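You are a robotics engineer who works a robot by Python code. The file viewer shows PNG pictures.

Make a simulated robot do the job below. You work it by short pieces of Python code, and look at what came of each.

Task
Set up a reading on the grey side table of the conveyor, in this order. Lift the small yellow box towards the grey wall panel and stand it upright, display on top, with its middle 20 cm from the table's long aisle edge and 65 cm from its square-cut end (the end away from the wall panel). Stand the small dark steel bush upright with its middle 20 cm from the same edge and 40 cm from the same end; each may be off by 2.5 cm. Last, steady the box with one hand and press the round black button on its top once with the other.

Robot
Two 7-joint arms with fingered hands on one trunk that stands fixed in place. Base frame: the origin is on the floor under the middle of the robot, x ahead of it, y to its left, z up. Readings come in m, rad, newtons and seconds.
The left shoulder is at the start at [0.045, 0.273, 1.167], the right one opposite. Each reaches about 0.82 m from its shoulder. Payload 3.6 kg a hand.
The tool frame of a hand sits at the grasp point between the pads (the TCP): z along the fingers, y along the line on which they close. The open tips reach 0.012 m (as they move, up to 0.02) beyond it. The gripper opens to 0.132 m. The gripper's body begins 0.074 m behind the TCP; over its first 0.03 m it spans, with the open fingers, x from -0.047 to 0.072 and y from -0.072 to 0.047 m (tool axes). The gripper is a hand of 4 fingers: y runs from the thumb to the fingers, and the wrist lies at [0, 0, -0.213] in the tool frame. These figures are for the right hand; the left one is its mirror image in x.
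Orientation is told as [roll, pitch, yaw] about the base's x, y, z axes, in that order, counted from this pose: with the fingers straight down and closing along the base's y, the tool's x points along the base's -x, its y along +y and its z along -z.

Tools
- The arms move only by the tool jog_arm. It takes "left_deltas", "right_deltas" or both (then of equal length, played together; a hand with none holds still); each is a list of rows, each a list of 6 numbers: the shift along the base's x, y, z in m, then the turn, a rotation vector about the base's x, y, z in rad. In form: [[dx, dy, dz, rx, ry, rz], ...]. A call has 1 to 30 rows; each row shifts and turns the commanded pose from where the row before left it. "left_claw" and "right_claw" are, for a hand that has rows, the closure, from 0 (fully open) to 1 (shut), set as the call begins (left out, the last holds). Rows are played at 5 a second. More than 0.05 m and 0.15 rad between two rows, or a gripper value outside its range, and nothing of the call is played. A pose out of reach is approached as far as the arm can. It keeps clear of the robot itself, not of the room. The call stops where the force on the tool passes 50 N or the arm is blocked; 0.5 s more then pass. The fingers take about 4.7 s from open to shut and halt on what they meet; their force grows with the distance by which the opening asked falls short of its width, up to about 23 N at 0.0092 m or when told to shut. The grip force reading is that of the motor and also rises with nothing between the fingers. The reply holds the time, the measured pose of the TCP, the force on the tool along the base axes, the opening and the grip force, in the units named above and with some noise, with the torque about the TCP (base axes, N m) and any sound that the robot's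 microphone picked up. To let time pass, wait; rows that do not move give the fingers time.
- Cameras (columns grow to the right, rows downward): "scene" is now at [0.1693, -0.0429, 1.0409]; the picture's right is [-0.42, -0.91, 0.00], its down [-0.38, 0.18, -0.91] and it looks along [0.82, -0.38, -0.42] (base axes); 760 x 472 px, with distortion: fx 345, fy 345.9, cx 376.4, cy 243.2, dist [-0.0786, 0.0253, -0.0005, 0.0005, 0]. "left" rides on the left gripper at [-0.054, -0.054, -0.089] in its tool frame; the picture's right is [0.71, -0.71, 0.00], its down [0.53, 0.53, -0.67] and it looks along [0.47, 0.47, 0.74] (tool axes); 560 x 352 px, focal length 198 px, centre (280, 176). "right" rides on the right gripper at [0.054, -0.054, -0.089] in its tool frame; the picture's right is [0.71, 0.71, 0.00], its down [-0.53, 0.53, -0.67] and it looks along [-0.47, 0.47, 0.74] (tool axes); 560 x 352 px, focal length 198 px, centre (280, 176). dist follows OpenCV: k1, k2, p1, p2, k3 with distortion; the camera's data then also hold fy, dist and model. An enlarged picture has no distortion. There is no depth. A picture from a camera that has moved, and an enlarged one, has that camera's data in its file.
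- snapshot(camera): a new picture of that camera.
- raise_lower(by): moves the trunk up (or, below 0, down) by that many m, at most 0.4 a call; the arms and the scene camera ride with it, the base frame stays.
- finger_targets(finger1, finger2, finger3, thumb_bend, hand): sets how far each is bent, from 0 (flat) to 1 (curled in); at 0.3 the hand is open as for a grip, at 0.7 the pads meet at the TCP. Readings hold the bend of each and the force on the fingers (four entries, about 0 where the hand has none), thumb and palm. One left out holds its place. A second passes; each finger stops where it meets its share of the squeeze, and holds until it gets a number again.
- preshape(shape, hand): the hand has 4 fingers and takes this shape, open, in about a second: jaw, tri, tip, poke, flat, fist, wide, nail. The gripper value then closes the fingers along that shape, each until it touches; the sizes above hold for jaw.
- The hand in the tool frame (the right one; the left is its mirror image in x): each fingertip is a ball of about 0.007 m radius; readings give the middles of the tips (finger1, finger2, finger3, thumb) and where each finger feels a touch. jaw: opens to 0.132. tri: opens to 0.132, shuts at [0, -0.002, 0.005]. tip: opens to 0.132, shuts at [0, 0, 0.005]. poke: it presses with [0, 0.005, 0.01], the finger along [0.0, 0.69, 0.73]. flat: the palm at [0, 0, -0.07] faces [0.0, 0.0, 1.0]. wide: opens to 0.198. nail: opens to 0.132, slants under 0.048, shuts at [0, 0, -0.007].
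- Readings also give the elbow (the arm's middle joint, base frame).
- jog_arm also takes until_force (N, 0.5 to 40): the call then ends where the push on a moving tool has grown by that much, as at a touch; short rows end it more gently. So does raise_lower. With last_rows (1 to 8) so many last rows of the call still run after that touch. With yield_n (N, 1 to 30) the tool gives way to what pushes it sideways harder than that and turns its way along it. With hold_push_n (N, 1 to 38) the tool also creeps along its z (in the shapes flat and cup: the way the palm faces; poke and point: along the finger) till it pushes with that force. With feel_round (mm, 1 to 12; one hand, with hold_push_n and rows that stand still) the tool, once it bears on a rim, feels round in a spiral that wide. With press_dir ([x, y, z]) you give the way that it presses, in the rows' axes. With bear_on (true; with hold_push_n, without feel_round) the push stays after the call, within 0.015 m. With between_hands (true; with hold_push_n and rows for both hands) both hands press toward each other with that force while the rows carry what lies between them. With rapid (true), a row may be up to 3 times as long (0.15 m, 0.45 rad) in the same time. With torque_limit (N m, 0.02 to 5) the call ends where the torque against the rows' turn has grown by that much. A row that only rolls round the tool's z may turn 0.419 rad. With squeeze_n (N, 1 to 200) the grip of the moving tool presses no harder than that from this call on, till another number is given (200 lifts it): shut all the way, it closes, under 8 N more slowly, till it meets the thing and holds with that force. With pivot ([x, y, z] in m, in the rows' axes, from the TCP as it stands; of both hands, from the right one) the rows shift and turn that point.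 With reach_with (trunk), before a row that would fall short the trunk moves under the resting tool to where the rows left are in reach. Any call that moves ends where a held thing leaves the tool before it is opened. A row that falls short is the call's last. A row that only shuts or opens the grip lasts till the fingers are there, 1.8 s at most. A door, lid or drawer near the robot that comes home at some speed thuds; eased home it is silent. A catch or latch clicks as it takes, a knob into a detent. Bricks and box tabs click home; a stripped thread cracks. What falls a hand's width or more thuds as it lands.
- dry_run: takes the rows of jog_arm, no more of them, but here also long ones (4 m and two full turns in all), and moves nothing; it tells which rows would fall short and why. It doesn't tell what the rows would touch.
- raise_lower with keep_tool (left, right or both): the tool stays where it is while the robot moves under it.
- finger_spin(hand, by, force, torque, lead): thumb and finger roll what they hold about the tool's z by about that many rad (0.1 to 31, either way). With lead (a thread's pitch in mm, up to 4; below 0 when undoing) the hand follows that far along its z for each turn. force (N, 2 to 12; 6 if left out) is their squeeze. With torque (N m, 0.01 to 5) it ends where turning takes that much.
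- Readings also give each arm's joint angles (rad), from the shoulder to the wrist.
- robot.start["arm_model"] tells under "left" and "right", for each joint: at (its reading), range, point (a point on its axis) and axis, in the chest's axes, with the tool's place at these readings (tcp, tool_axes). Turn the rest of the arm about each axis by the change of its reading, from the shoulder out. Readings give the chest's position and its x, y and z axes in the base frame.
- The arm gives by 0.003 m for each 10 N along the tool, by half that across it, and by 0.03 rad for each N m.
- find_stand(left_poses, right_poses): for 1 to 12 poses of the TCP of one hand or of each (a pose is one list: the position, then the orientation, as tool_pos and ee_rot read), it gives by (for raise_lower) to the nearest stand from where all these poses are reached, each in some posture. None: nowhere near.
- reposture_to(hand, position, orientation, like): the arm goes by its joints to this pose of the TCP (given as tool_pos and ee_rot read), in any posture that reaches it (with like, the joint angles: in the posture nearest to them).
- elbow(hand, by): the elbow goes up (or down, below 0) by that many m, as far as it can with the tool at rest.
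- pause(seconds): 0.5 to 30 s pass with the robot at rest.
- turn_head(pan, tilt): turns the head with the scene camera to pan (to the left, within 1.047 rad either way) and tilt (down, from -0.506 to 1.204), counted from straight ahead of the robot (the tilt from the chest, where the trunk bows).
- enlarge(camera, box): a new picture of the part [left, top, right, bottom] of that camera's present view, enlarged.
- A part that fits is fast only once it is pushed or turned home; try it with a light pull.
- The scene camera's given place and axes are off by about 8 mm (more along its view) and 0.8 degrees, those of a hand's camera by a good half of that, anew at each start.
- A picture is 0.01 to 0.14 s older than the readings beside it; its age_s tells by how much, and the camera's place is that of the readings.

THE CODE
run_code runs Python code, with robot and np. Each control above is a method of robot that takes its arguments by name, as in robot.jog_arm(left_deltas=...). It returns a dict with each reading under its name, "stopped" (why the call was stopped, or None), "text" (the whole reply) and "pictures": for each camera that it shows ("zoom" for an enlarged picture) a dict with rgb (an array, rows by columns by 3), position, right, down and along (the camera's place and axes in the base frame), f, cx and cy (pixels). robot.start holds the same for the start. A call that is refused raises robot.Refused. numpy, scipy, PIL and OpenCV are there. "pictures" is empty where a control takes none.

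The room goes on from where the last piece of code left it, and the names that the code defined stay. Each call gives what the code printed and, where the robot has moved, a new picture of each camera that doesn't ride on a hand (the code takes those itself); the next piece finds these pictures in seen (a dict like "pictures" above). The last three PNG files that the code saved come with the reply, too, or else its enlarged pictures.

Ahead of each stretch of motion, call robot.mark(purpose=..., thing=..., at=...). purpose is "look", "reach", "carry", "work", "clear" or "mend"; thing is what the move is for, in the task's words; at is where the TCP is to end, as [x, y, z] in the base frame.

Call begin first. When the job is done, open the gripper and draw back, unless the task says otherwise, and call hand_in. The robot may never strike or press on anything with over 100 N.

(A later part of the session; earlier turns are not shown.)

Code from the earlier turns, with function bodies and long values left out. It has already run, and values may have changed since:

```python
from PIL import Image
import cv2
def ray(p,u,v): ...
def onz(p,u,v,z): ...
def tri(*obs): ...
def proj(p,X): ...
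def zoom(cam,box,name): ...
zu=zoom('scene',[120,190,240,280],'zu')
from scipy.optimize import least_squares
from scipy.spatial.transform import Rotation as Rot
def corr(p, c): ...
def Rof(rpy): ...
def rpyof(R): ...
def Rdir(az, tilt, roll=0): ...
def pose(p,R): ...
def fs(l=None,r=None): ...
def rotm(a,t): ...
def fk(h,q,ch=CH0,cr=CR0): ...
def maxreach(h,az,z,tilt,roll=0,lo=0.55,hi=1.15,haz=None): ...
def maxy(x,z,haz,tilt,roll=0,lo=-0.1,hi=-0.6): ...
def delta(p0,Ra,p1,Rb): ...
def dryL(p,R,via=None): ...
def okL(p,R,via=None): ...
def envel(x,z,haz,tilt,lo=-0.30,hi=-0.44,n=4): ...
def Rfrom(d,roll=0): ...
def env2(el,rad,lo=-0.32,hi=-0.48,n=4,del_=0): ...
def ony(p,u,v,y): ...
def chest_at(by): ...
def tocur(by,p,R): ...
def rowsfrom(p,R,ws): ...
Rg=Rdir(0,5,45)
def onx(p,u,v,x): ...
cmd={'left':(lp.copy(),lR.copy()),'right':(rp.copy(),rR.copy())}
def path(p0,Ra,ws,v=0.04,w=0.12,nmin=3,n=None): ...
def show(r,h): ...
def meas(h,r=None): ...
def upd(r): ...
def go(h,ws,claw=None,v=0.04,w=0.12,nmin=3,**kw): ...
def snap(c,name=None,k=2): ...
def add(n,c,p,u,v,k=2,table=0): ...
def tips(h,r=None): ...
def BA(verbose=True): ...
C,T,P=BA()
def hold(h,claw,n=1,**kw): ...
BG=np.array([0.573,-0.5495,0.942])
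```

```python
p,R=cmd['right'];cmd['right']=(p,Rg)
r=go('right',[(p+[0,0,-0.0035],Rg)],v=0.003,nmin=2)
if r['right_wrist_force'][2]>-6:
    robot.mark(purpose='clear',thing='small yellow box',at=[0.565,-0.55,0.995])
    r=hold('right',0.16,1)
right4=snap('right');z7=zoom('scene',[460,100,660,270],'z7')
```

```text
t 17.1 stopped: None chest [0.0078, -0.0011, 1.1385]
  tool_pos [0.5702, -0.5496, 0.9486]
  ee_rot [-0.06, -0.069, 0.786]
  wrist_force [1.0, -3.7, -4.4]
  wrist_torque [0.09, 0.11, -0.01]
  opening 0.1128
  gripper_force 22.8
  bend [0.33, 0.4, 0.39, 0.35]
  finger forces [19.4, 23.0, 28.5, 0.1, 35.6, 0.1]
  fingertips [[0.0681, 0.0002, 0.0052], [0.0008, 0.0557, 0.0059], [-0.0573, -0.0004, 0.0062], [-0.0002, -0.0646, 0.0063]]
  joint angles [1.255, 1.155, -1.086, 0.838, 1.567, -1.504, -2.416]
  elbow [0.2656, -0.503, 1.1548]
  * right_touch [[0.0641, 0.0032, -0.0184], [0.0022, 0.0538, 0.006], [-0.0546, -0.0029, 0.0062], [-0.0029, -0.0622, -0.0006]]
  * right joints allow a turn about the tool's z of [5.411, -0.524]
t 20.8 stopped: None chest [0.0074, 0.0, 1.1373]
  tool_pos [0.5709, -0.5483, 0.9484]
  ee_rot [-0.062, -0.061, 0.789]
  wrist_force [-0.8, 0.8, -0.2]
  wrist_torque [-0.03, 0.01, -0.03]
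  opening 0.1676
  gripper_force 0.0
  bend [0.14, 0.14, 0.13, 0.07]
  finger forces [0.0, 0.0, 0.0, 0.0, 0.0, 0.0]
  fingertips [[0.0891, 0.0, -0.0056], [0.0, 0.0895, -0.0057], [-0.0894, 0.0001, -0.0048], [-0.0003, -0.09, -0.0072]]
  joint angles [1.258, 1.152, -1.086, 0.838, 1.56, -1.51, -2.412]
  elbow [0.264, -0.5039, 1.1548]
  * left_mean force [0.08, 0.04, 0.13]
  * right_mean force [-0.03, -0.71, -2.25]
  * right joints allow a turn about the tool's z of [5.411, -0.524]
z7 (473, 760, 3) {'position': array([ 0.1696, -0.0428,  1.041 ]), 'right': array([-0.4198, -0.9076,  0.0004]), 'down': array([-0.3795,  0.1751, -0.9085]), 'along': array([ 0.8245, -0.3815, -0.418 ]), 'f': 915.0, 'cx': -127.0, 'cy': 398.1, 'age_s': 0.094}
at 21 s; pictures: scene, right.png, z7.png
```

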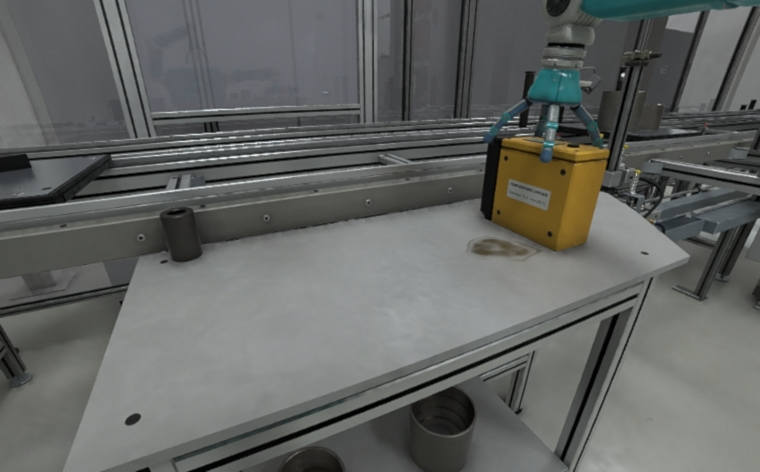

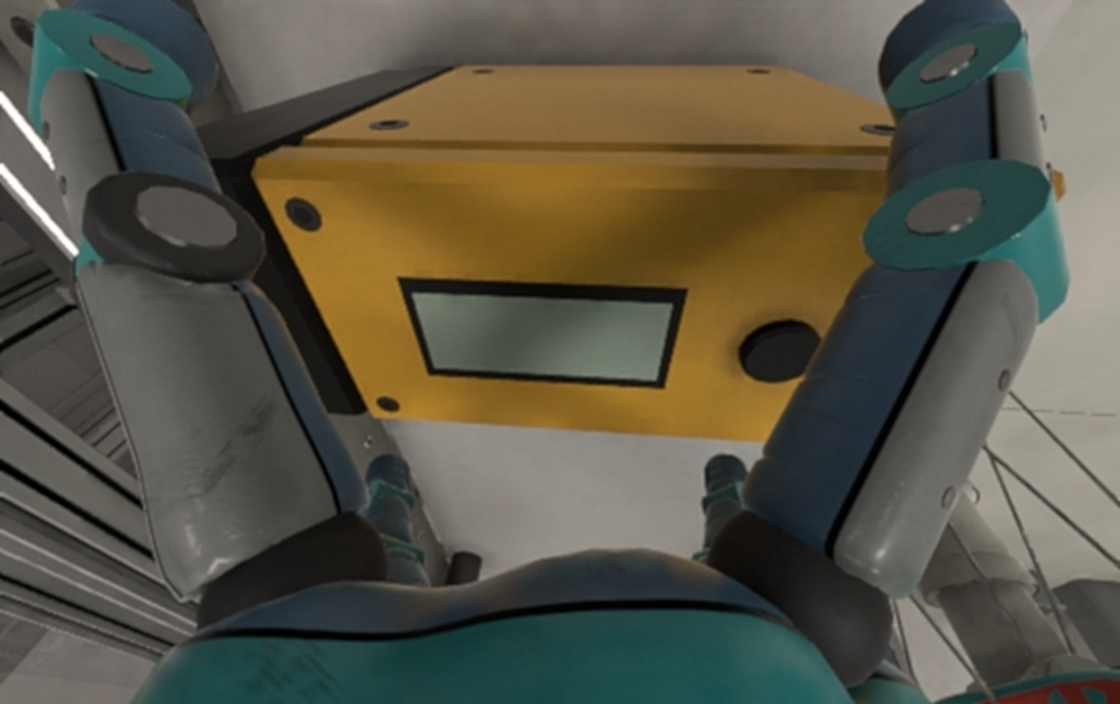

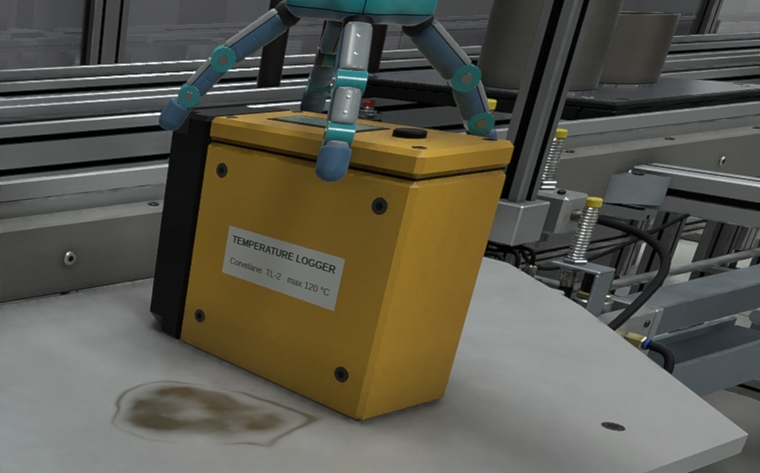

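```python
zt=T[0]
def tab(X):
    th=T[3];d=np.array(X[:2])-T[1:3];return np.array([d@[np.cos(th),np.sin(th)],-(d@[-np.sin(th),np.cos(th)])])
BOXC0=np.array([0.583,-0.326])
def boxfit(obs):
    A=np.array([P[n][:2] for n,_ in obs]);B=np.array([x[:2] for _,x in obs]);a=A-A.mean(0);b=B-B.mean(0)
    th=np.arctan2((a[:,0]*b[:,1]-a[:,1]*b[:,0]).sum(),(a*b).sum());M=np.array([[np.cos(th),-np.sin(th)],[np.sin(th),np.cos(th)]])
    f=lambda X:B.mean(0)+M@(np.array(X[:2])-A.mean(0))
    print('centre',f(BOXC0),'table',tab(f(BOXC0)),'yaw',np.degrees(th),'button',f(P['button']),'res',np.abs(a@M.T-b).max());return f(BOXC0),th,f(P['button'])
def ob(p,c,d,k=1): 
    q=corr(p,C[c]);return [(n,onz(q,u/k,v/k,P[n][2])) for n,(u,v) in d.items()]
boxfit(ob(right4,'r',dict(tFR=(303,214),tFL=(388,404),dNR=(675,305),dNL=(656,381),dFL=(435,369),dFR=(410,292)),2))
boxfit(ob(z7,'s',dict(bNL=(361,420),bNR=(444,398))))
zuc=corr(zu,C['s'])
a=onx(zuc,0,176,0.7556);b=onz(zuc,0,143,a[2]);print(a,b,onx(zuc,0,45,b[0]))
for uv in [(272,137),(459,106)]: print(onz(zuc,*uv,P['bushtop'][2]-0.001))
Rb=Rdir(15,45);db=Rb[:,2]
pin=np.array([0.723,0.0242,0.859]);UP=pin-0.006*db
for by in (0,-0.05,-0.08):
    c,cr=chest_at(by);print(by,np.linalg.norm(UP-0.213*db-(c+cr@np.array([0.038,-0.277,0.018]))))
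    ws=[([0.565,-0.545,1.0],Rg),([0.58,-0.25,1.02],Rdir(10,25,20))]+[tocur(by,*w) for w in [(UP-0.08*db,Rb),(UP,Rb),(UP+[-0.01,-0.003,0.04],Rb)]]
    print(robot.dry_run(right_deltas=rowsfrom(*cmd['right'],ws))['text'])
```

```text
centre [ 0.5691 -0.5548] table [0.1984 0.6518] yaw -0.022378765552036797 button [ 0.5141 -0.5551] res 0.0008888344664551105
centre [ 0.5691 -0.5532] table [0.1984 0.6501] yaw -0.2770530232361811 button [ 0.5141 -0.5533] res 0.0012086894041789392
[0.7556 0.1218 0.8633] [0.7896 0.1285 0.8633] [0.7896 0.1202 0.8929]
[0.7207 0.0479 0.8748]
[0.7275 0.0001 0.8748]
0 0.6049740402026448
every row is in reach
right fingertips at the last pose, as now bent (base frame): [[0.645, 0.002, 0.843], [0.683, 0.104, 0.906], [0.768, 0.035, 0.969], [0.729, -0.069, 0.907]]
-0.05 0.5907441876062862
every row is in reach
right fingertips at the last pose, as now bent (base frame): [[0.646, 0.002, 0.906], [0.682, 0.104, 0.97], [0.766, 0.035, 1.034], [0.728, -0.069, 0.971]]
-0.08 0.5835158985372884
every row is in reach
right fingertips at the last pose, as now bent (base frame): [[0.644, 0.002, 0.945], [0.68, 0.104, 1.01], [0.763, 0.035, 1.076], [0.725, -0.069, 1.012]]
at 21 s; pictures: scene
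```

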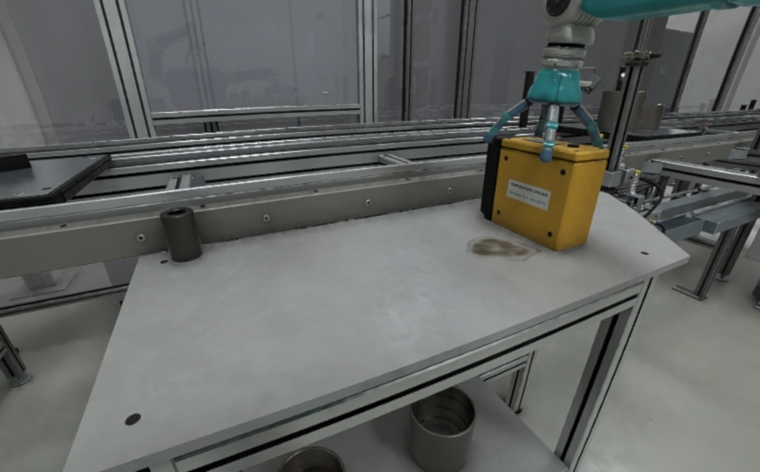

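```python
r=go('right',[([0.568,-0.545,0.992],Rg)],v=0.04)
robot.mark(purpose='reach',thing='small dark steel bush',at=UP.tolist())
pre=UP-0.075*db
r=go('right',[([0.58,-0.40,1.015],Rdir(4,14,34)),(pre+[0,0,0.07],Rb)],claw=0.5,v=0.045)
r=upd(robot.raise_lower(by=-0.07));show(r,'right');print(r['chest axes'],r['left_tool_pos'],r['left_ee_rot'],pre)
cmd['right']=meas('right');cmd['left']=meas('left')
right5=snap('right');z8=zoom('scene',[100,130,300,290],'z8')
```

```text
t 22.0 stopped: None chest [0.0072, 0.0, 1.1373]
  tool_pos [0.5696, -0.5441, 0.9923]
  ee_rot [-0.067, -0.061, 0.788]
  wrist_force [0.0, 0.1, 0.9]
  wrist_torque [-0.02, 0.0, 0.03]
  opening 0.1676
  gripper_force 0.0
  bend [0.14, 0.14, 0.13, 0.07]
  finger forces [0.0, 0.0, 0.0, 0.0, 0.0, 0.0]
  fingertips [[0.0891, 0.0, -0.0056], [0.0, 0.0895, -0.0057], [-0.0894, 0.0001, -0.0048], [-0.0003, -0.09, -0.0072]]
  joint angles [1.328, 1.173, -1.068, 0.845, 1.55, -1.595, -2.402]
  elbow [0.2636, -0.5053, 1.1738]
  * right joints allow a turn about the tool's z of [5.411, -0.524]
t 25.3 stopped: None chest [0.0079, 0.0, 1.1369]
  tool_pos [0.6702, 0.0099, 0.9841]
  ee_rot [0.002, -0.782, 0.262]
  wrist_force [0.8, -0.7, 0.1]
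  wrist_torque [0.0, 0.0, 0.01]
  opening 0.0958
  gripper_force 0.2
  bend [0.4, 0.4, 0.4, 0.42]
  finger forces [0.0, 0.0, 0.1, 0.0, 0.0, 0.1]
  fingertips [[0.0559, -0.0002, 0.0047], [0.0004, 0.0561, 0.0052], [-0.056, 0.0003, 0.0047], [0.0004, -0.0554, 0.005]]
  joint angles [1.484, 0.337, -1.155, 1.138, 0.824, -1.103, -0.634]
  elbow [0.3585, -0.2685, 1.1229]
  * right joints allow a turn about the tool's z of [4.189, -2.618]
t 26.7 stopped: None chest [0.0154, -0.0002, 1.0674]
  tool_pos [0.6689, 0.0094, 0.9167]
  ee_rot [0.001, -0.785, 0.264]
  wrist_force [-0.5, 0.0, -0.3]
  wrist_torque [-0.01, 0.01, 0.02]
  opening 0.0958
  gripper_force 0.0
  bend [0.4, 0.4, 0.4, 0.42]
  finger forces [0.0, 0.0, 0.0, 0.0, 0.1, 0.0]
  fingertips [[0.0559, -0.0002, 0.0047], [0.0004, 0.0561, 0.0052], [-0.056, 0.0003, 0.0047], [0.0004, -0.0554, 0.005]]
  joint angles [1.382, 0.284, -0.904, 1.189, 0.634, -1.239, -0.747]
  elbow [0.358, -0.262, 1.0148]
[[0.9978, 0.0, -0.0662], [0.0, 1.0, -0.0001], [0.0662, 0.0001, 0.9978]] [0.3524, -0.0344, 1.1738] [0.0, 0.001, -0.002] [0.6677 0.0094 0.9163]
z8 (473, 760, 3) {'position': array([ 0.17  , -0.0427,  0.9686]), 'right': array([-0.4198, -0.9076,  0.0003]), 'down': array([-0.379 ,  0.175 , -0.9087]), 'along': array([ 0.8247, -0.3816, -0.4174]), 'f': 973.7, 'cx': 898.2, 'cy': 334.3, 'age_s': 0.117}
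at 27 s; pictures: scene, right.png, z8.png
```

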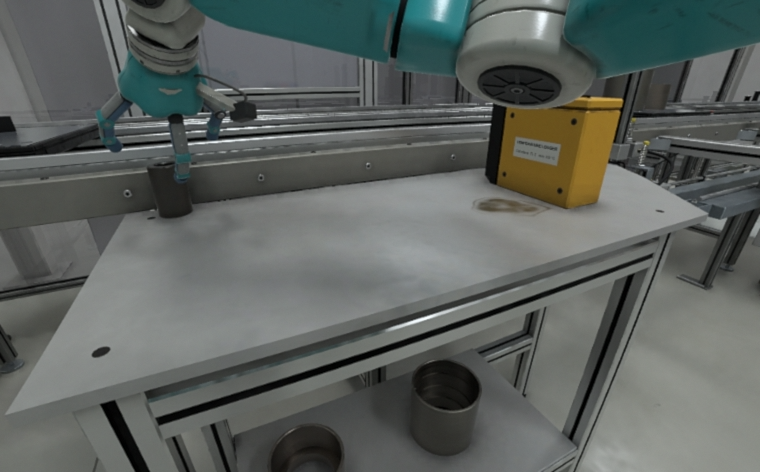

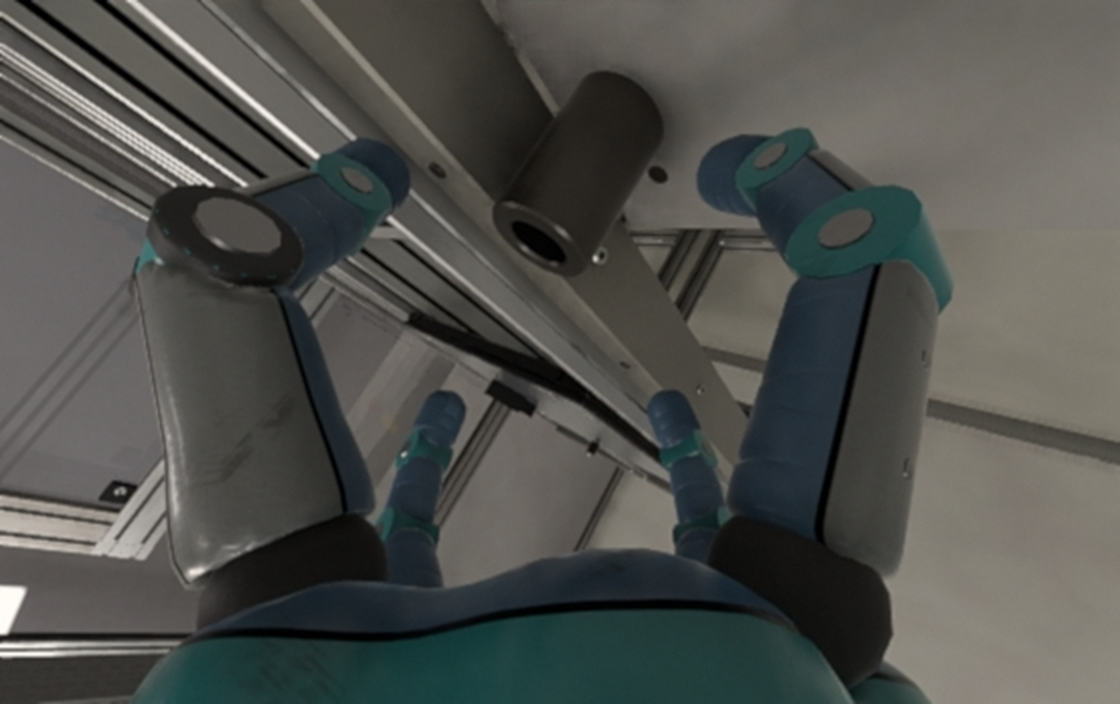

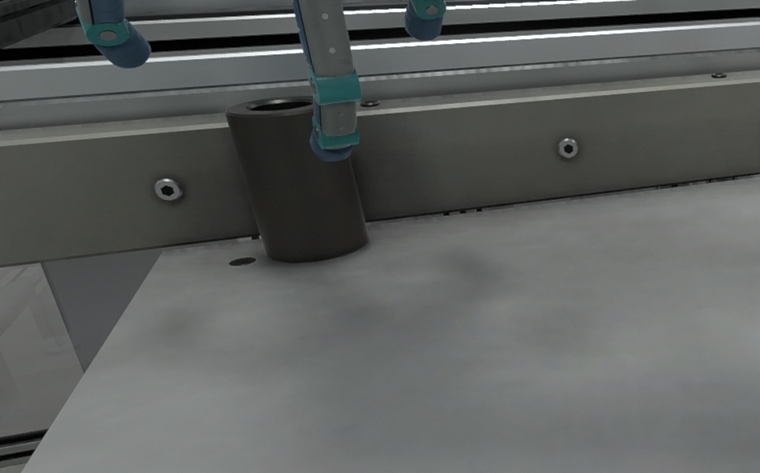

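```python
add('bushtop','r',right5,539,241);add('scrFL','r',right5,657.5,175);add('scrFL','s',z8,242.5,261.5,1)
add('bolt2','r',right5,599.5,257);add('bolt2','s',z8,167,190,1);add('bolt2','s',zu,170.5,252.5,1)
add('bolt3','r',right5,437,171);add('bolt3','s',zu,508,87.5,1);add('bolt3','s',z8,370,102,1)
add('bolt','s',z8,568,149,1)
add('scrNL','s',seen['scene'],100.5,352,1)
C,T,P=BA();zt=T[0]
def overlay(p,c,ctr,name,k=2,rad=0.024,z0=None,z1=None):
    q=corr(p,C[c]);im=cv2.resize(p['rgb'],None,fx=k,fy=k,interpolation=cv2.INTER_CUBIC)
    for z in (z0 or zt,z1 or P['bushtop'][2]):
        for a in np.linspace(0,2*np.pi,40):
            uv=proj(q,[ctr[0]+rad*np.cos(a),ctr[1]+rad*np.sin(a),z])*k;cv2.circle(im,(int(round(uv[0])),int(round(uv[1]))),1,(255,0,0),-1)
    Image.fromarray(im).save(name+'.png')
overlay(right5,'r',P['bushtop'],'o1');overlay(zu,'s',P['bushtop'],'o2',1)
```

```text
cost 37.371539370607195 178 76 2.412623633558985
[[ 0.0075  0.0021 -0.0096  0.0018  0.0024  0.0074]
 [ 0.0021  0.004   0.0077  0.0073  0.0024  0.0031]
 [-0.0012 -0.0011  0.0093 -0.0059  0.0045  0.0073]]
table [0.802  0.3691 0.0968 0.0027] [0.0011 0.001  0.0015 0.0024]
scrNL [0.4092 0.0578 0.802 ] [0.0011 0.0013 0.0013]
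scrFL [0.7165 0.0585 0.8018] [0.0017 0.001  0.0011]
corner [0.3696 0.0956 0.8018] [0.0012 0.0018 0.0014]
tNL [ 0.5003 -0.2963  0.96  ] [0.0008 0.0007 0.0007]
tNR [ 0.5004 -0.3556  0.9599] [0.0008 0.0006 0.0007]
tFL [ 0.633  -0.2961  0.9602] [0.0009 0.0007 0.0007]
button [ 0.528  -0.3263  0.9625] [0.0008 0.0007 0.0007]
bNL [ 0.493  -0.2885  0.8022] [0.0012 0.0009 0.0011]
bNR [ 0.4924 -0.3639  0.8025] [0.0012 0.001  0.0011]
dNR [ 0.5558 -0.3372  0.9603] [0.0008 0.0007 0.0007]
dNL [ 0.555  -0.3135  0.9604] [0.0008 0.0007 0.0007]
dFL [ 0.6134 -0.3136  0.9605] [0.0009 0.0007 0.0007]
dFR [ 0.614  -0.3382  0.9605] [0.0008 0.0007 0.0008]
bushtop [0.7227 0.0245 0.8752] [0.0018 0.0009 0.001 ]
bolt [ 0.756  -0.1095  0.8324] [0.0025 0.0009 0.0012]
tFR [ 0.6331 -0.3555  0.9605] [0.0009 0.0007 0.0008]
bolt2 [0.7556 0.0884 0.8323] [0.0028 0.0012 0.0013]
bolt3 [ 0.7659 -0.0115  0.8668] [0.004  0.0009 0.0014]
at 27 s; pictures: o1.png, o2.png
```

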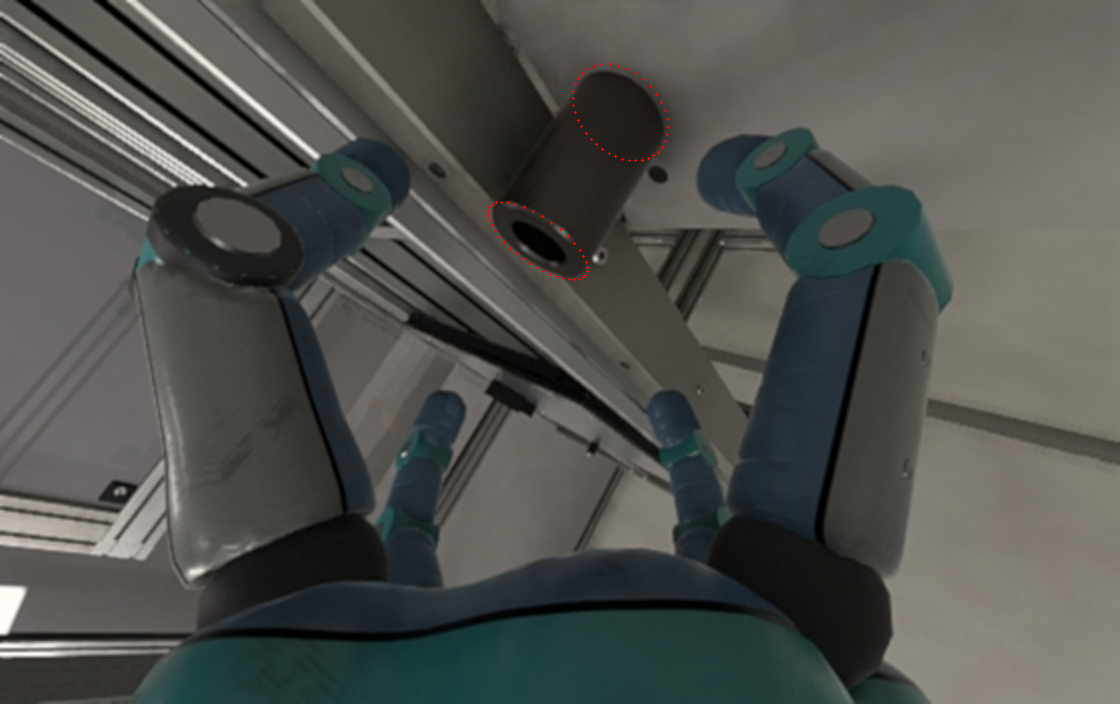

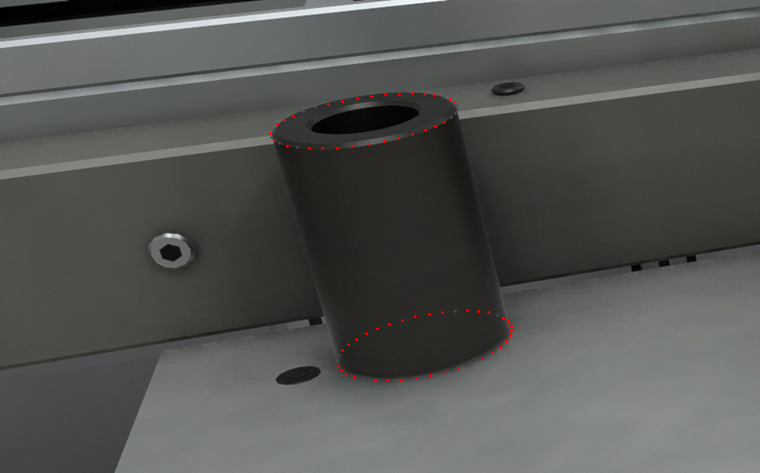

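```python
z9=zoom('right',[220,20,360,150],'z9')
overlay(z9,'r',P['bushtop'],'o1')
```

```text
z9 (352, 560, 3) {'position': array([ 0.585 , -0.0698,  0.941 ]), 'right': array([-0.6679,  0.552 , -0.4992]), 'down': array([-0.2346,  0.4803,  0.8451]), 'along': array([ 0.7063,  0.6816, -0.1912]), 'f': 537.3, 'cx': 252.9, 'cy': 422.4, 'age_s': 0.114}
at 27 s; pictures: z9.png, o1.png
```

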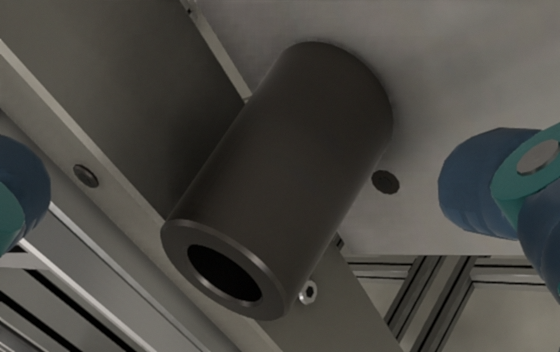

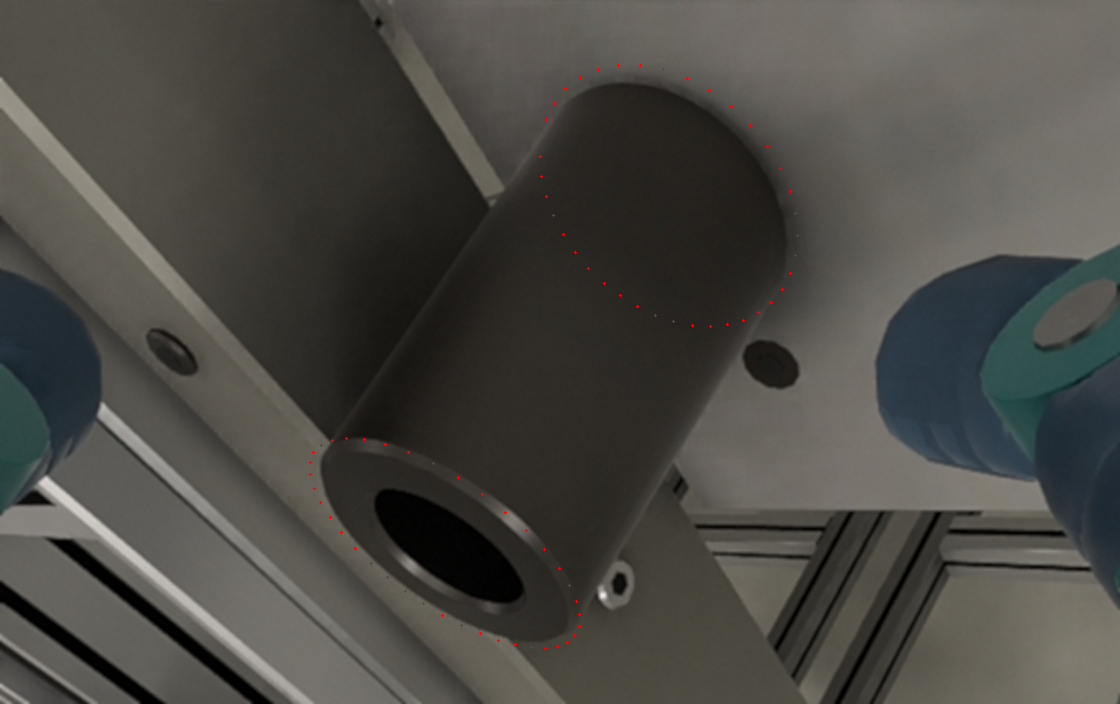

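```python
def cylfit(obs,x0,r0=None):
    def res(x):
        out=[]
        for c,p,u,v in obs:
            o,d=ray(corr(p,C[c]),u,v);n=np.array([-d[1],d[0]]);n/=np.linalg.norm(n);out.append(abs((x[:2]-o[:2])@n)-(r0 or x[2]))
        return np.r_[out,1e-4*(x[2]-0.024)]
    s=least_squares(res,[x0[0],x0[1],0.024],x_scale=0.01);print(s.x,s.fun);return s.x
cy_=cylfit([('r',z9,u/2,v/2) for u,v in [(345,420),(545,135),(590,590),(760,310)]]+[('s',zu,u,v) for u,v in [(276,155),(333,345),(461,125),(506,315)]],P['bushtop'])
c2=(cy_[:2]+P['bushtop'][:2])/2
assert np.linalg.norm(cy_[:2]-P['bushtop'][:2])<0.005
pin=np.array([c2[0],c2[1],0.8575]);UP=pin-0.0055*db
robot.mark(purpose='reach',thing='small dark steel bush',at=UP.tolist())
r=go('right',[(UP,Rb)],v=0.018);print(UP);print(tips('right'))
right6=snap('right');z10=zoom('scene',[110,120,270,250],'z10')
```

```text
[0.7236 0.0249 0.0232] [-0.0003 -0.0009 -0.0005 -0.0003  0.0006  0.0002  0.0008  0.0005 -0.    ]
t 28.8 stopped: None chest [0.0155, 0.0001, 1.0669]
  tool_pos [0.7209, 0.0234, 0.8594]
  ee_rot [0.003, -0.784, 0.256]
  wrist_force [-0.3, 0.5, -0.8]
  wrist_torque [0.02, 0.0, -0.01]
  opening 0.0958
  gripper_force 0.0
  bend [0.4, 0.4, 0.4, 0.42]
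  finger forces [0.1, 0.0, 0.1, 0.1, 0.0, 0.1]
  fingertips [[0.0559, -0.0002, 0.0047], [0.0004, 0.0561, 0.0052], [-0.056, 0.0003, 0.0047], [0.0004, -0.0554, 0.005]]
  joint angles [1.44, 0.08, -0.913, 0.656, 0.656, -0.937, -0.913]
  elbow [0.3509, -0.1974, 1.0154]
  * right joints allow a turn about the tool's z of [3.491, -2.269]
[0.7194 0.0237 0.8614]
[[ 0.6859  0.014   0.8166]
 [ 0.7099  0.0785  0.8556]
 [ 0.7624  0.0346  0.8956]
 [ 0.7382 -0.0293  0.8555]]
z10 (473, 760, 3) {'position': array([ 0.1706, -0.0428,  0.9684]), 'right': array([-0.4198, -0.9076,  0.0004]), 'down': array([-0.3795,  0.1751, -0.9085]), 'along': array([ 0.8245, -0.3815, -0.418 ]), 'f': 1199.1, 'cx': 1052.2, 'cy': 447.6, 'age_s': 0.092}
at 29 s; pictures: scene, right.png, z10.png
```

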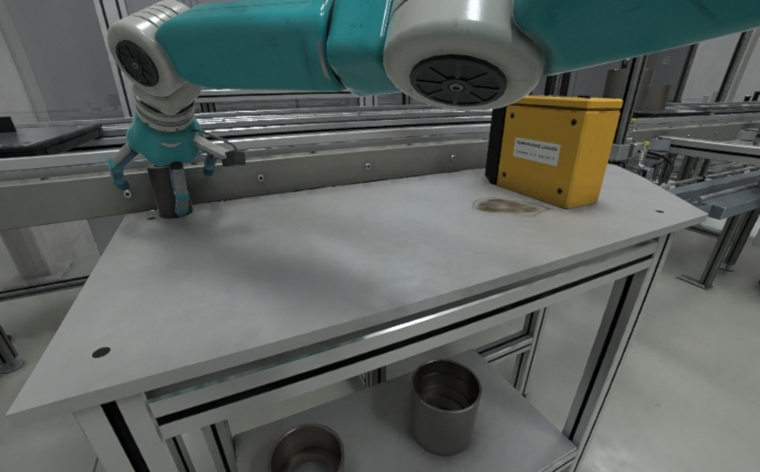

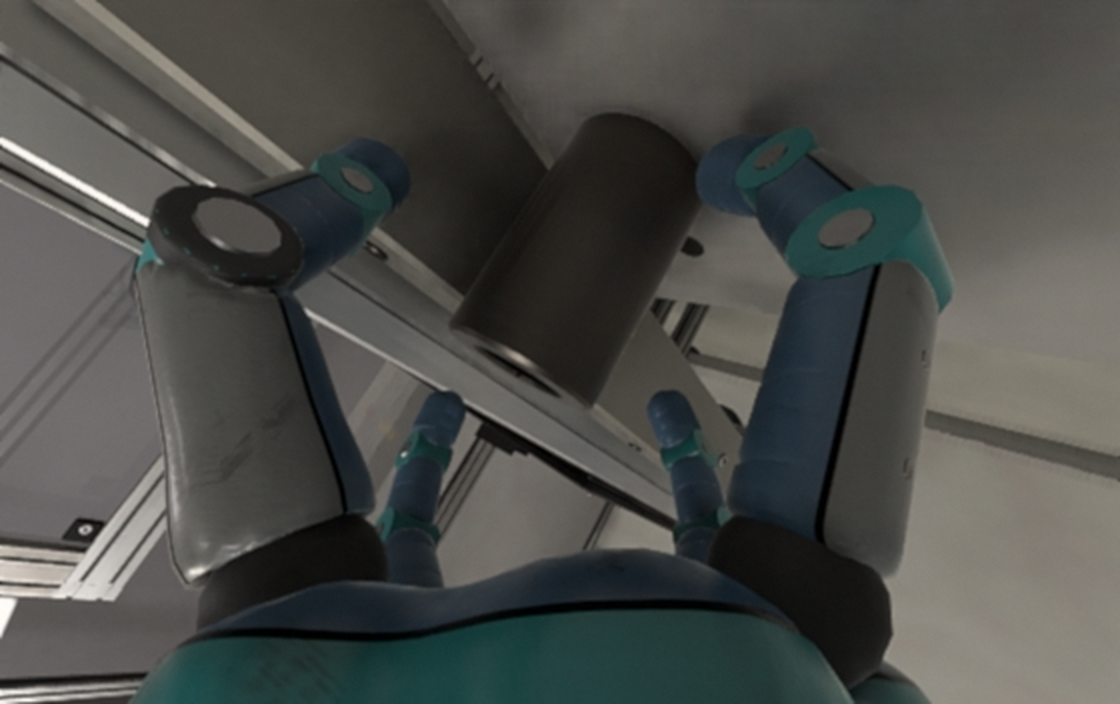

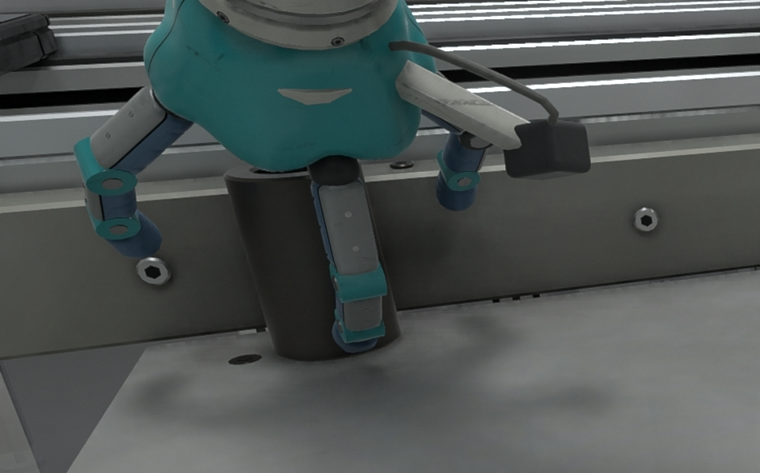

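```python
cy2=cylfit([('r',right6,u/2,v/2) for u,v in [(455,315),(580,128),(594,400),(694,215)]]+[('r',z9,u/2,v/2) for u,v in [(345,420),(545,135),(590,590),(760,310)]]+[('s',zu,u,v) for u,v in [(276,155),(333,345),(461,125),(506,315)]],P['bushtop'])
tp=tips('right');mid=(tp[1]+tp[3])/2;print(mid)
if np.linalg.norm(mid[:2]-cy2[:2])<0.004:
    r=upd(robot.finger_targets(finger2=0.7,thumb_bend=0.7,hand='right'));show(r,'right')
right7=snap('right')
```

```text
[0.7253 0.0254 0.023 ] [-0.0003 -0.0007 -0.001  -0.0013 -0.0004 -0.001   0.0005  0.0007  0.0006
  0.0003  0.0014  0.0011 -0.    ]
[0.724  0.0246 0.8555]
t 30.1 stopped: None chest [0.0154, -0.0001, 1.0669]
  tool_pos [0.7209, 0.0231, 0.8599]
  ee_rot [0.003, -0.784, 0.256]
  wrist_force [-0.1, -1.8, 1.3]
  wrist_torque [0.06, 0.01, -0.04]
  opening 0.0437
  gripper_force 6.3
  bend [0.4, 0.49, 0.4, 0.69]
  finger forces [0.1, 5.4, 0.0, 0.0, 6.9, 0.0]
  fingertips [[0.0559, -0.0002, 0.0047], [-0.0005, 0.0383, 0.0109], [-0.056, 0.0003, 0.0047], [0.0003, -0.0162, 0.0093]]
  joint angles [1.44, 0.08, -0.913, 0.656, 0.656, -0.939, -0.913]
  elbow [0.3482, -0.1981, 1.0168]
  * left_mean force [-0.13, 0.07, -0.15]
  * right_mean force [0.04, -0.48, -0.07]
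  * right_touch [None, [-0.0001, 0.0347, 0.0115], None, [-0.0004, -0.0114, 0.009]]
at 30 s; pictures: scene, right.png
```

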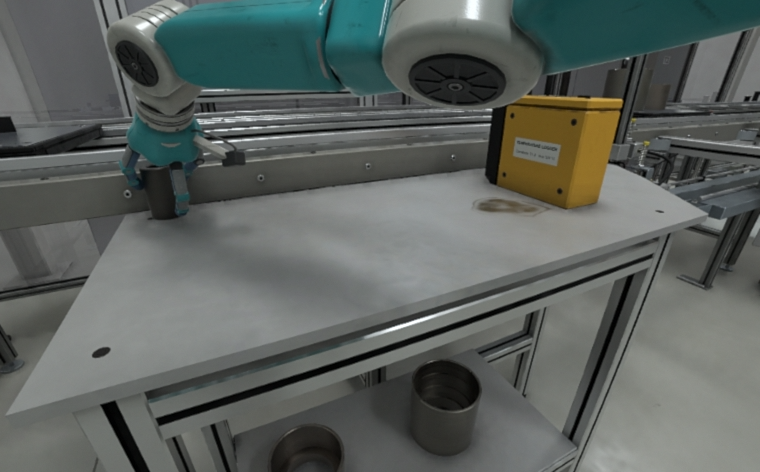

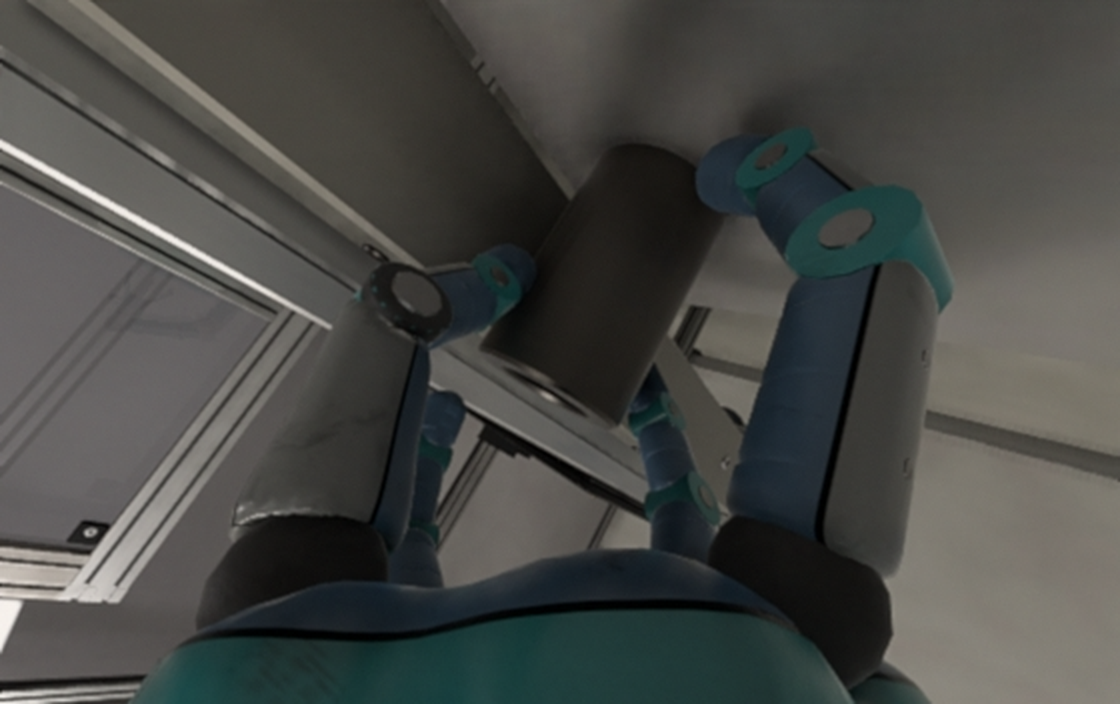

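```python
z11=zoom('right',[190,50,390,230],'z11')
tp=tips('right');mid=(tp[1]+tp[3])/2;p,_=meas('right');off=mid-p;print(off)
th=T[3];UGc=np.array(T[1:3])+0.2*np.array([np.cos(th),np.sin(th)])-0.4*np.array([-np.sin(th),np.cos(th)]);print(UGc)
UG=np.r_[UGc-off[:2]-(p-cmd['right'][0])[:2],UP[2]]
robot.mark(purpose='carry',thing='small dark steel bush',at=UG.tolist())
r=go('right',[(UP+[-0.005,-0.003,0.018],Rb)],v=0.006)
z12=zoom('right',[190,50,390,230],'z12');z13=zoom('scene',[110,120,270,250],'z13')
```

```text
z11 (352, 560, 3) {'position': array([ 0.6368, -0.0539,  0.8852]), 'right': array([-0.6641,  0.559 , -0.4966]), 'down': array([-0.2281,  0.4811,  0.8465]), 'along': array([ 0.712 ,  0.6754, -0.1921]), 'f': 388.1, 'cx': 260.4, 'cy': 246.4, 'age_s': 0.089}
[ 0.0041  0.0125 -0.0071]
[ 0.5701 -0.3027]
t 31.8 stopped: None chest [0.0163, 0.001, 1.0673]
  tool_pos [0.7153, 0.0201, 0.8768]
  ee_rot [-0.003, -0.784, 0.258]
  wrist_force [0.5, -0.1, -7.3]
  wrist_torque [-0.18, -0.01, -0.01]
  opening 0.0413
  gripper_force 14.1
  bend [0.4, 0.41, 0.4, 0.75]
  finger forces [0.0, 14.2, 0.1, 0.0, 14.0, 0.2]
  fingertips [[0.0559, -0.0002, 0.0047], [-0.0006, 0.0537, 0.01], [-0.056, 0.0003, 0.0047], [-0.0004, -0.0002, 0.0019]]
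  joint angles [1.433, 0.129, -0.909, 0.773, 0.648, -1.012, -0.88]
  elbow [0.3545, -0.2115, 1.0184]
  * right_touch [None, [-0.0003, 0.0501, 0.0048], None, [-0.0008, 0.0045, 0.0025]]
  * right joints allow a turn about the tool's z of [3.491, -2.269]
z12 (352, 560, 3) {'position': array([ 0.6301, -0.0571,  0.9022]), 'right': array([-0.6642,  0.5553, -0.5006]), 'down': array([-0.2307,  0.4846,  0.8438]), 'along': array([ 0.7111,  0.6759, -0.1939]), 'f': 388.1, 'cx': 260.4, 'cy': 246.4, 'age_s': 0.107}
z13 (473, 760, 3) {'position': array([ 0.1712, -0.0426,  0.9683]), 'right': array([-0.4198, -0.9076,  0.0009]), 'down': array([-0.3802,  0.175 , -0.9082]), 'along': array([ 0.8242, -0.3816, -0.4185]), 'f': 1199.1, 'cx': 1052.2, 'cy': 447.6, 'age_s': 0.111}
at 32 s; pictures: scene, z11.png, z12.png, z13.png
```

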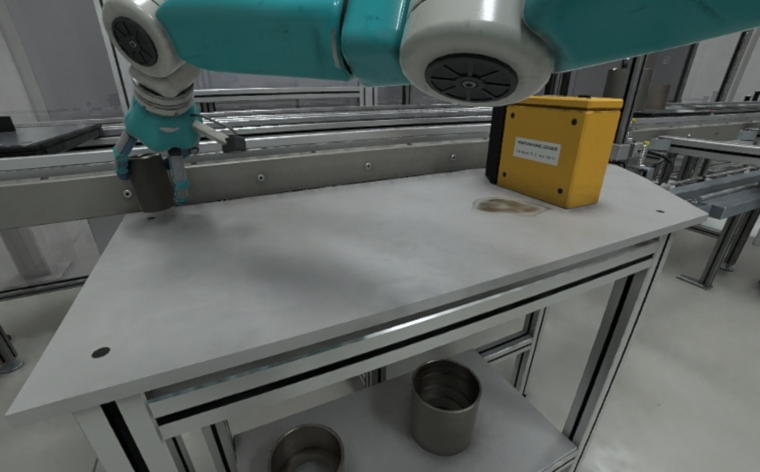

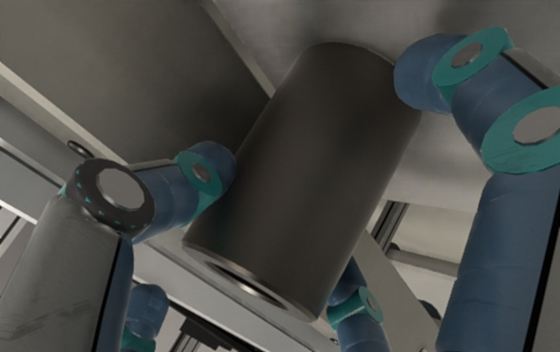

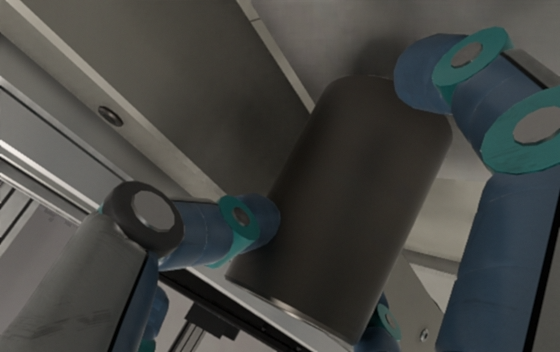

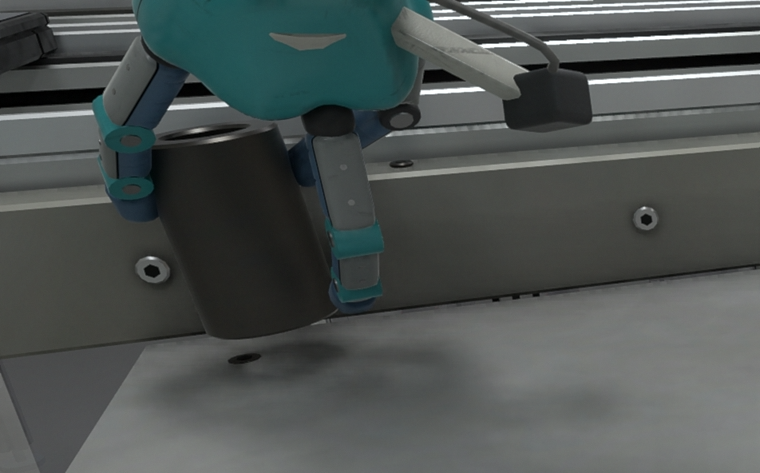

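```python
def axfit(obs,x0,z,r0=0.0232):
    def res(x):
        a=np.array([x[2],x[3],1.]);c0=np.array([x[0],x[1],z]);out=[]
        for c,p,u,v in obs:
            o,d=ray(corr(p,C[c]),u,v);n=np.cross(d,a);n/=np.linalg.norm(n);out.append(abs((c0-o)@n)-r0)
        return np.array(out)
    s=least_squares(res,[x0[0],x0[1],0,0],x_scale=0.01);print(s.x,np.degrees(s.x[2:]),s.fun);return s.x
tp=tips('right');mid=(tp[1]+tp[3])/2;print(tp,mid)
ax=axfit([('r',z12,u,v) for u,v in [(228,272),(318,95),(358,335),(448,145)]]+[('s',z13,u,v) for u,v in [(160,218),(205,328),(278,135),(328,275)]],mid,mid[2])
r=robot.snapshot(camera='right');print(r['text'])
```

```text
[[0.6803 0.0106 0.834 ]
 [0.709  0.0739 0.87  ]
 [0.7568 0.0313 0.913 ]
 [0.7169 0.0203 0.8757]] [0.7129 0.0471 0.8729]
[0.7109 0.0478 0.0074 0.0809] [0.4257 4.6362] [-0.0008  0.0001 -0.0006  0.0001 -0.0001  0.0002  0.0003  0.0001]
taken
at 32 s; pictures: none, as the robot has not moved
```

```python
p,Rm=meas('right');Lv=Rot.from_rotvec([ax[3],-ax[2],0]).as_matrix();Rb2=Lv@Rb
off=Lv@(np.array([ax[0]+0.001,ax[1],mid[2]])-p);bias=p-cmd['right'][0]
UG=np.r_[UGc,0.853]-off-bias;print(UG,off,bias)
robot.mark(purpose='carry',thing='small dark steel bush',at=UG.tolist())
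ws=[([0.695,-0.005,0.91],Rb),([0.585,-0.30,0.905],Rb2),(UG+[0,0,0.012],Rb2)]
print(robot.dry_run(right_deltas=rowsfrom(*cmd['right'],ws))['text'])
r=go('right',ws,v=0.028)
z14=zoom('right',[190,50,390,230],'z14');z15=zoom('scene',[310,100,490,250],'z15')
```

```text
[ 0.5726 -0.33    0.8573] [-0.0033  0.0279 -0.0017] [ 0.0009 -0.0006 -0.0026]
every row is in reach
right fingertips at the last pose, as now bent (base frame): [[0.539, -0.336, 0.823], [0.566, -0.275, 0.865], [0.614, -0.322, 0.905], [0.574, -0.33, 0.867]]
t 36.2 stopped: None chest [0.016, 0.0006, 1.0668]
  tool_pos [0.5724, -0.329, 0.8678]
  ee_rot [0.109, -0.813, 0.18]
  wrist_force [0.8, 0.6, -6.6]
  wrist_torque [-0.17, -0.01, -0.02]
  opening 0.0413
  gripper_force 14.3
  bend [0.4, 0.41, 0.4, 0.75]
  finger forces [0.0, 14.1, 0.0, 0.0, 14.1, 0.0]
  fingertips [[0.0559, -0.0002, 0.0047], [-0.0006, 0.0537, 0.01], [-0.056, 0.0003, 0.0047], [-0.0004, -0.0002, 0.0019]]
  joint angles [0.684, 1.204, -0.585, 1.913, 0.979, -0.927, -0.97]
  elbow [0.1918, -0.5494, 0.9922]
  * right_touch [None, [0.0005, 0.0498, 0.0054], None, [0.0004, 0.0037, 0.0018]]
  * right joints allow a turn about the tool's z of [5.236, -2.269]
z14 (352, 560, 3) {'position': array([ 0.4883, -0.4086,  0.887 ]), 'right': array([-0.6592,  0.5938, -0.4613]), 'down': array([-0.2407,  0.4145,  0.8776]), 'along': array([ 0.7124,  0.6895, -0.1303]), 'f': 388.1, 'cx': 260.4, 'cy': 246.4, 'age_s': 0.11}
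z15 (473, 760, 3) {'position': array([ 0.1709, -0.043 ,  0.9678]), 'right': array([-0.4198, -0.9076,  0.0004]), 'down': array([-0.3799,  0.1753, -0.9083]), 'along': array([ 0.8243, -0.3814, -0.4184]), 'f': 1069.2, 'cx': 304.9, 'cy': 451.3, 'age_s': 0.114}
at 36 s; pictures: scene, z14.png, z15.png
```

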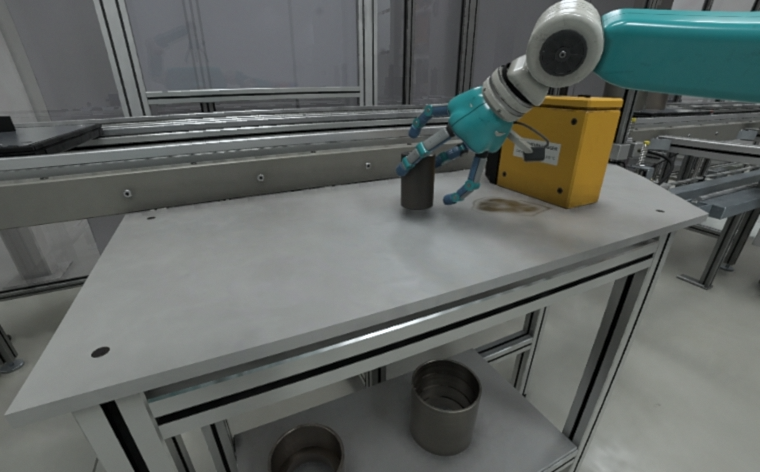

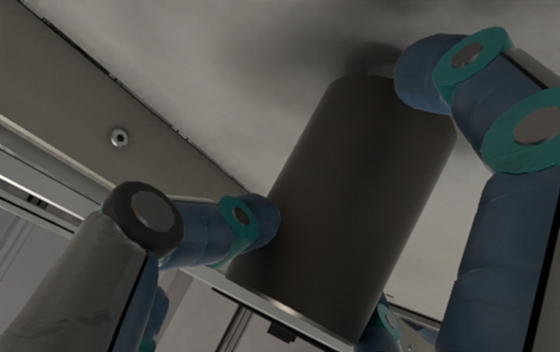

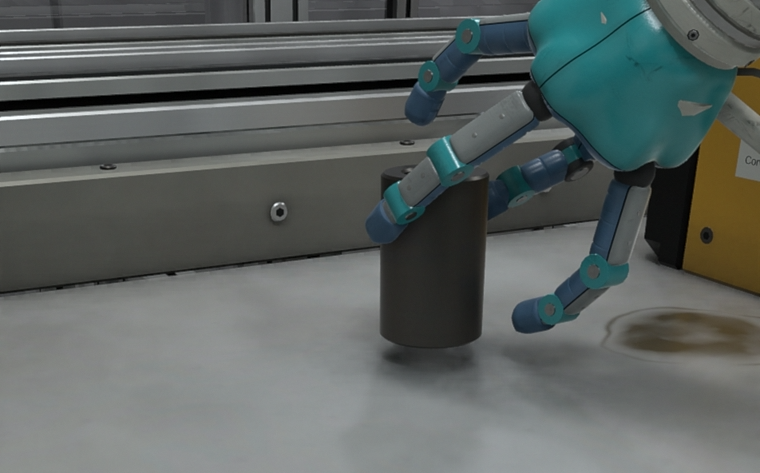

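```python
tp=tips('right');mid=(tp[1]+tp[3])/2;print(tp,mid)
ax=axfit([('r',z14,u,v) for u,v in [(228,272),(321,95),(359,335),(452,145)]]+[('s',z15,u,v) for u,v in [(381,180),(380,330),(489,183),(482,330)]],mid,mid[2])
o,d=ray(corr(z15,C['s']),431,348);hd=np.linalg.norm(ax[:2]-o[:2])-0.022;print('bottom z',o[2]+d[2]*hd/np.linalg.norm(d[:2]),tab(ax))
r=go('right',[(UG+[0,0,-0.002],Rb2)],v=0.003,until_force=6)
print(tips('right'))
z16=zoom('scene',[310,100,490,250],'z16')
```

```text
[[ 0.5379 -0.335   0.824 ]
 [ 0.566  -0.2748  0.8654]
 [ 0.6134 -0.3207  0.9053]
 [ 0.574  -0.3287  0.8668]] [ 0.57   -0.3017  0.8661]
[ 0.5691 -0.3012  0.0188  0.011 ] [1.0789 0.631 ] [-0.0004  0.0001 -0.0005  0.      0.0004  0.0005  0.0006  0.0005]
bottom z 0.8110514180207884 [0.199  0.3986]
t 37.8 stopped: None chest [0.015, -0.0007, 1.0666]
  tool_pos [0.5738, -0.3297, 0.8555]
  ee_rot [0.113, -0.817, 0.179]
  wrist_force [1.6, 0.2, -2.5]
  wrist_torque [-0.03, -0.04, -0.04]
  opening 0.0414
  gripper_force 14.8
  bend [0.4, 0.41, 0.4, 0.75]
  finger forces [0.0, 14.5, 0.1, 0.0, 14.8, 0.0]
  fingertips [[0.0559, -0.0002, 0.0047], [-0.0006, 0.0537, 0.01], [-0.056, 0.0003, 0.0047], [0.0004, 0.0005, 0.0012]]
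  joint angles [0.663, 1.192, -0.592, 1.904, 0.955, -0.902, -0.97]
  elbow [0.1887, -0.5502, 0.9855]
  * right_touch [None, [-0.0003, 0.0509, 0.0047], None, [-0.0004, 0.0042, 0.0014]]
  * right joints allow a turn about the tool's z of [5.236, -3.84]
[[ 0.5395 -0.3356  0.8115]
 [ 0.5673 -0.2755  0.8533]
 [ 0.6147 -0.3215  0.8932]
 [ 0.5742 -0.329   0.8544]]
z16 (473, 760, 3) {'position': array([ 0.1707, -0.0429,  0.968 ]), 'right': array([-0.4198, -0.9076,  0.0003]), 'down': array([-0.3797,  0.1753, -0.9084]), 'along': array([ 0.8244, -0.3814, -0.4182]), 'f': 1069.2, 'cx': 304.9, 'cy': 451.3, 'age_s': 0.115}
at 38 s; pictures: scene, z16.png
```

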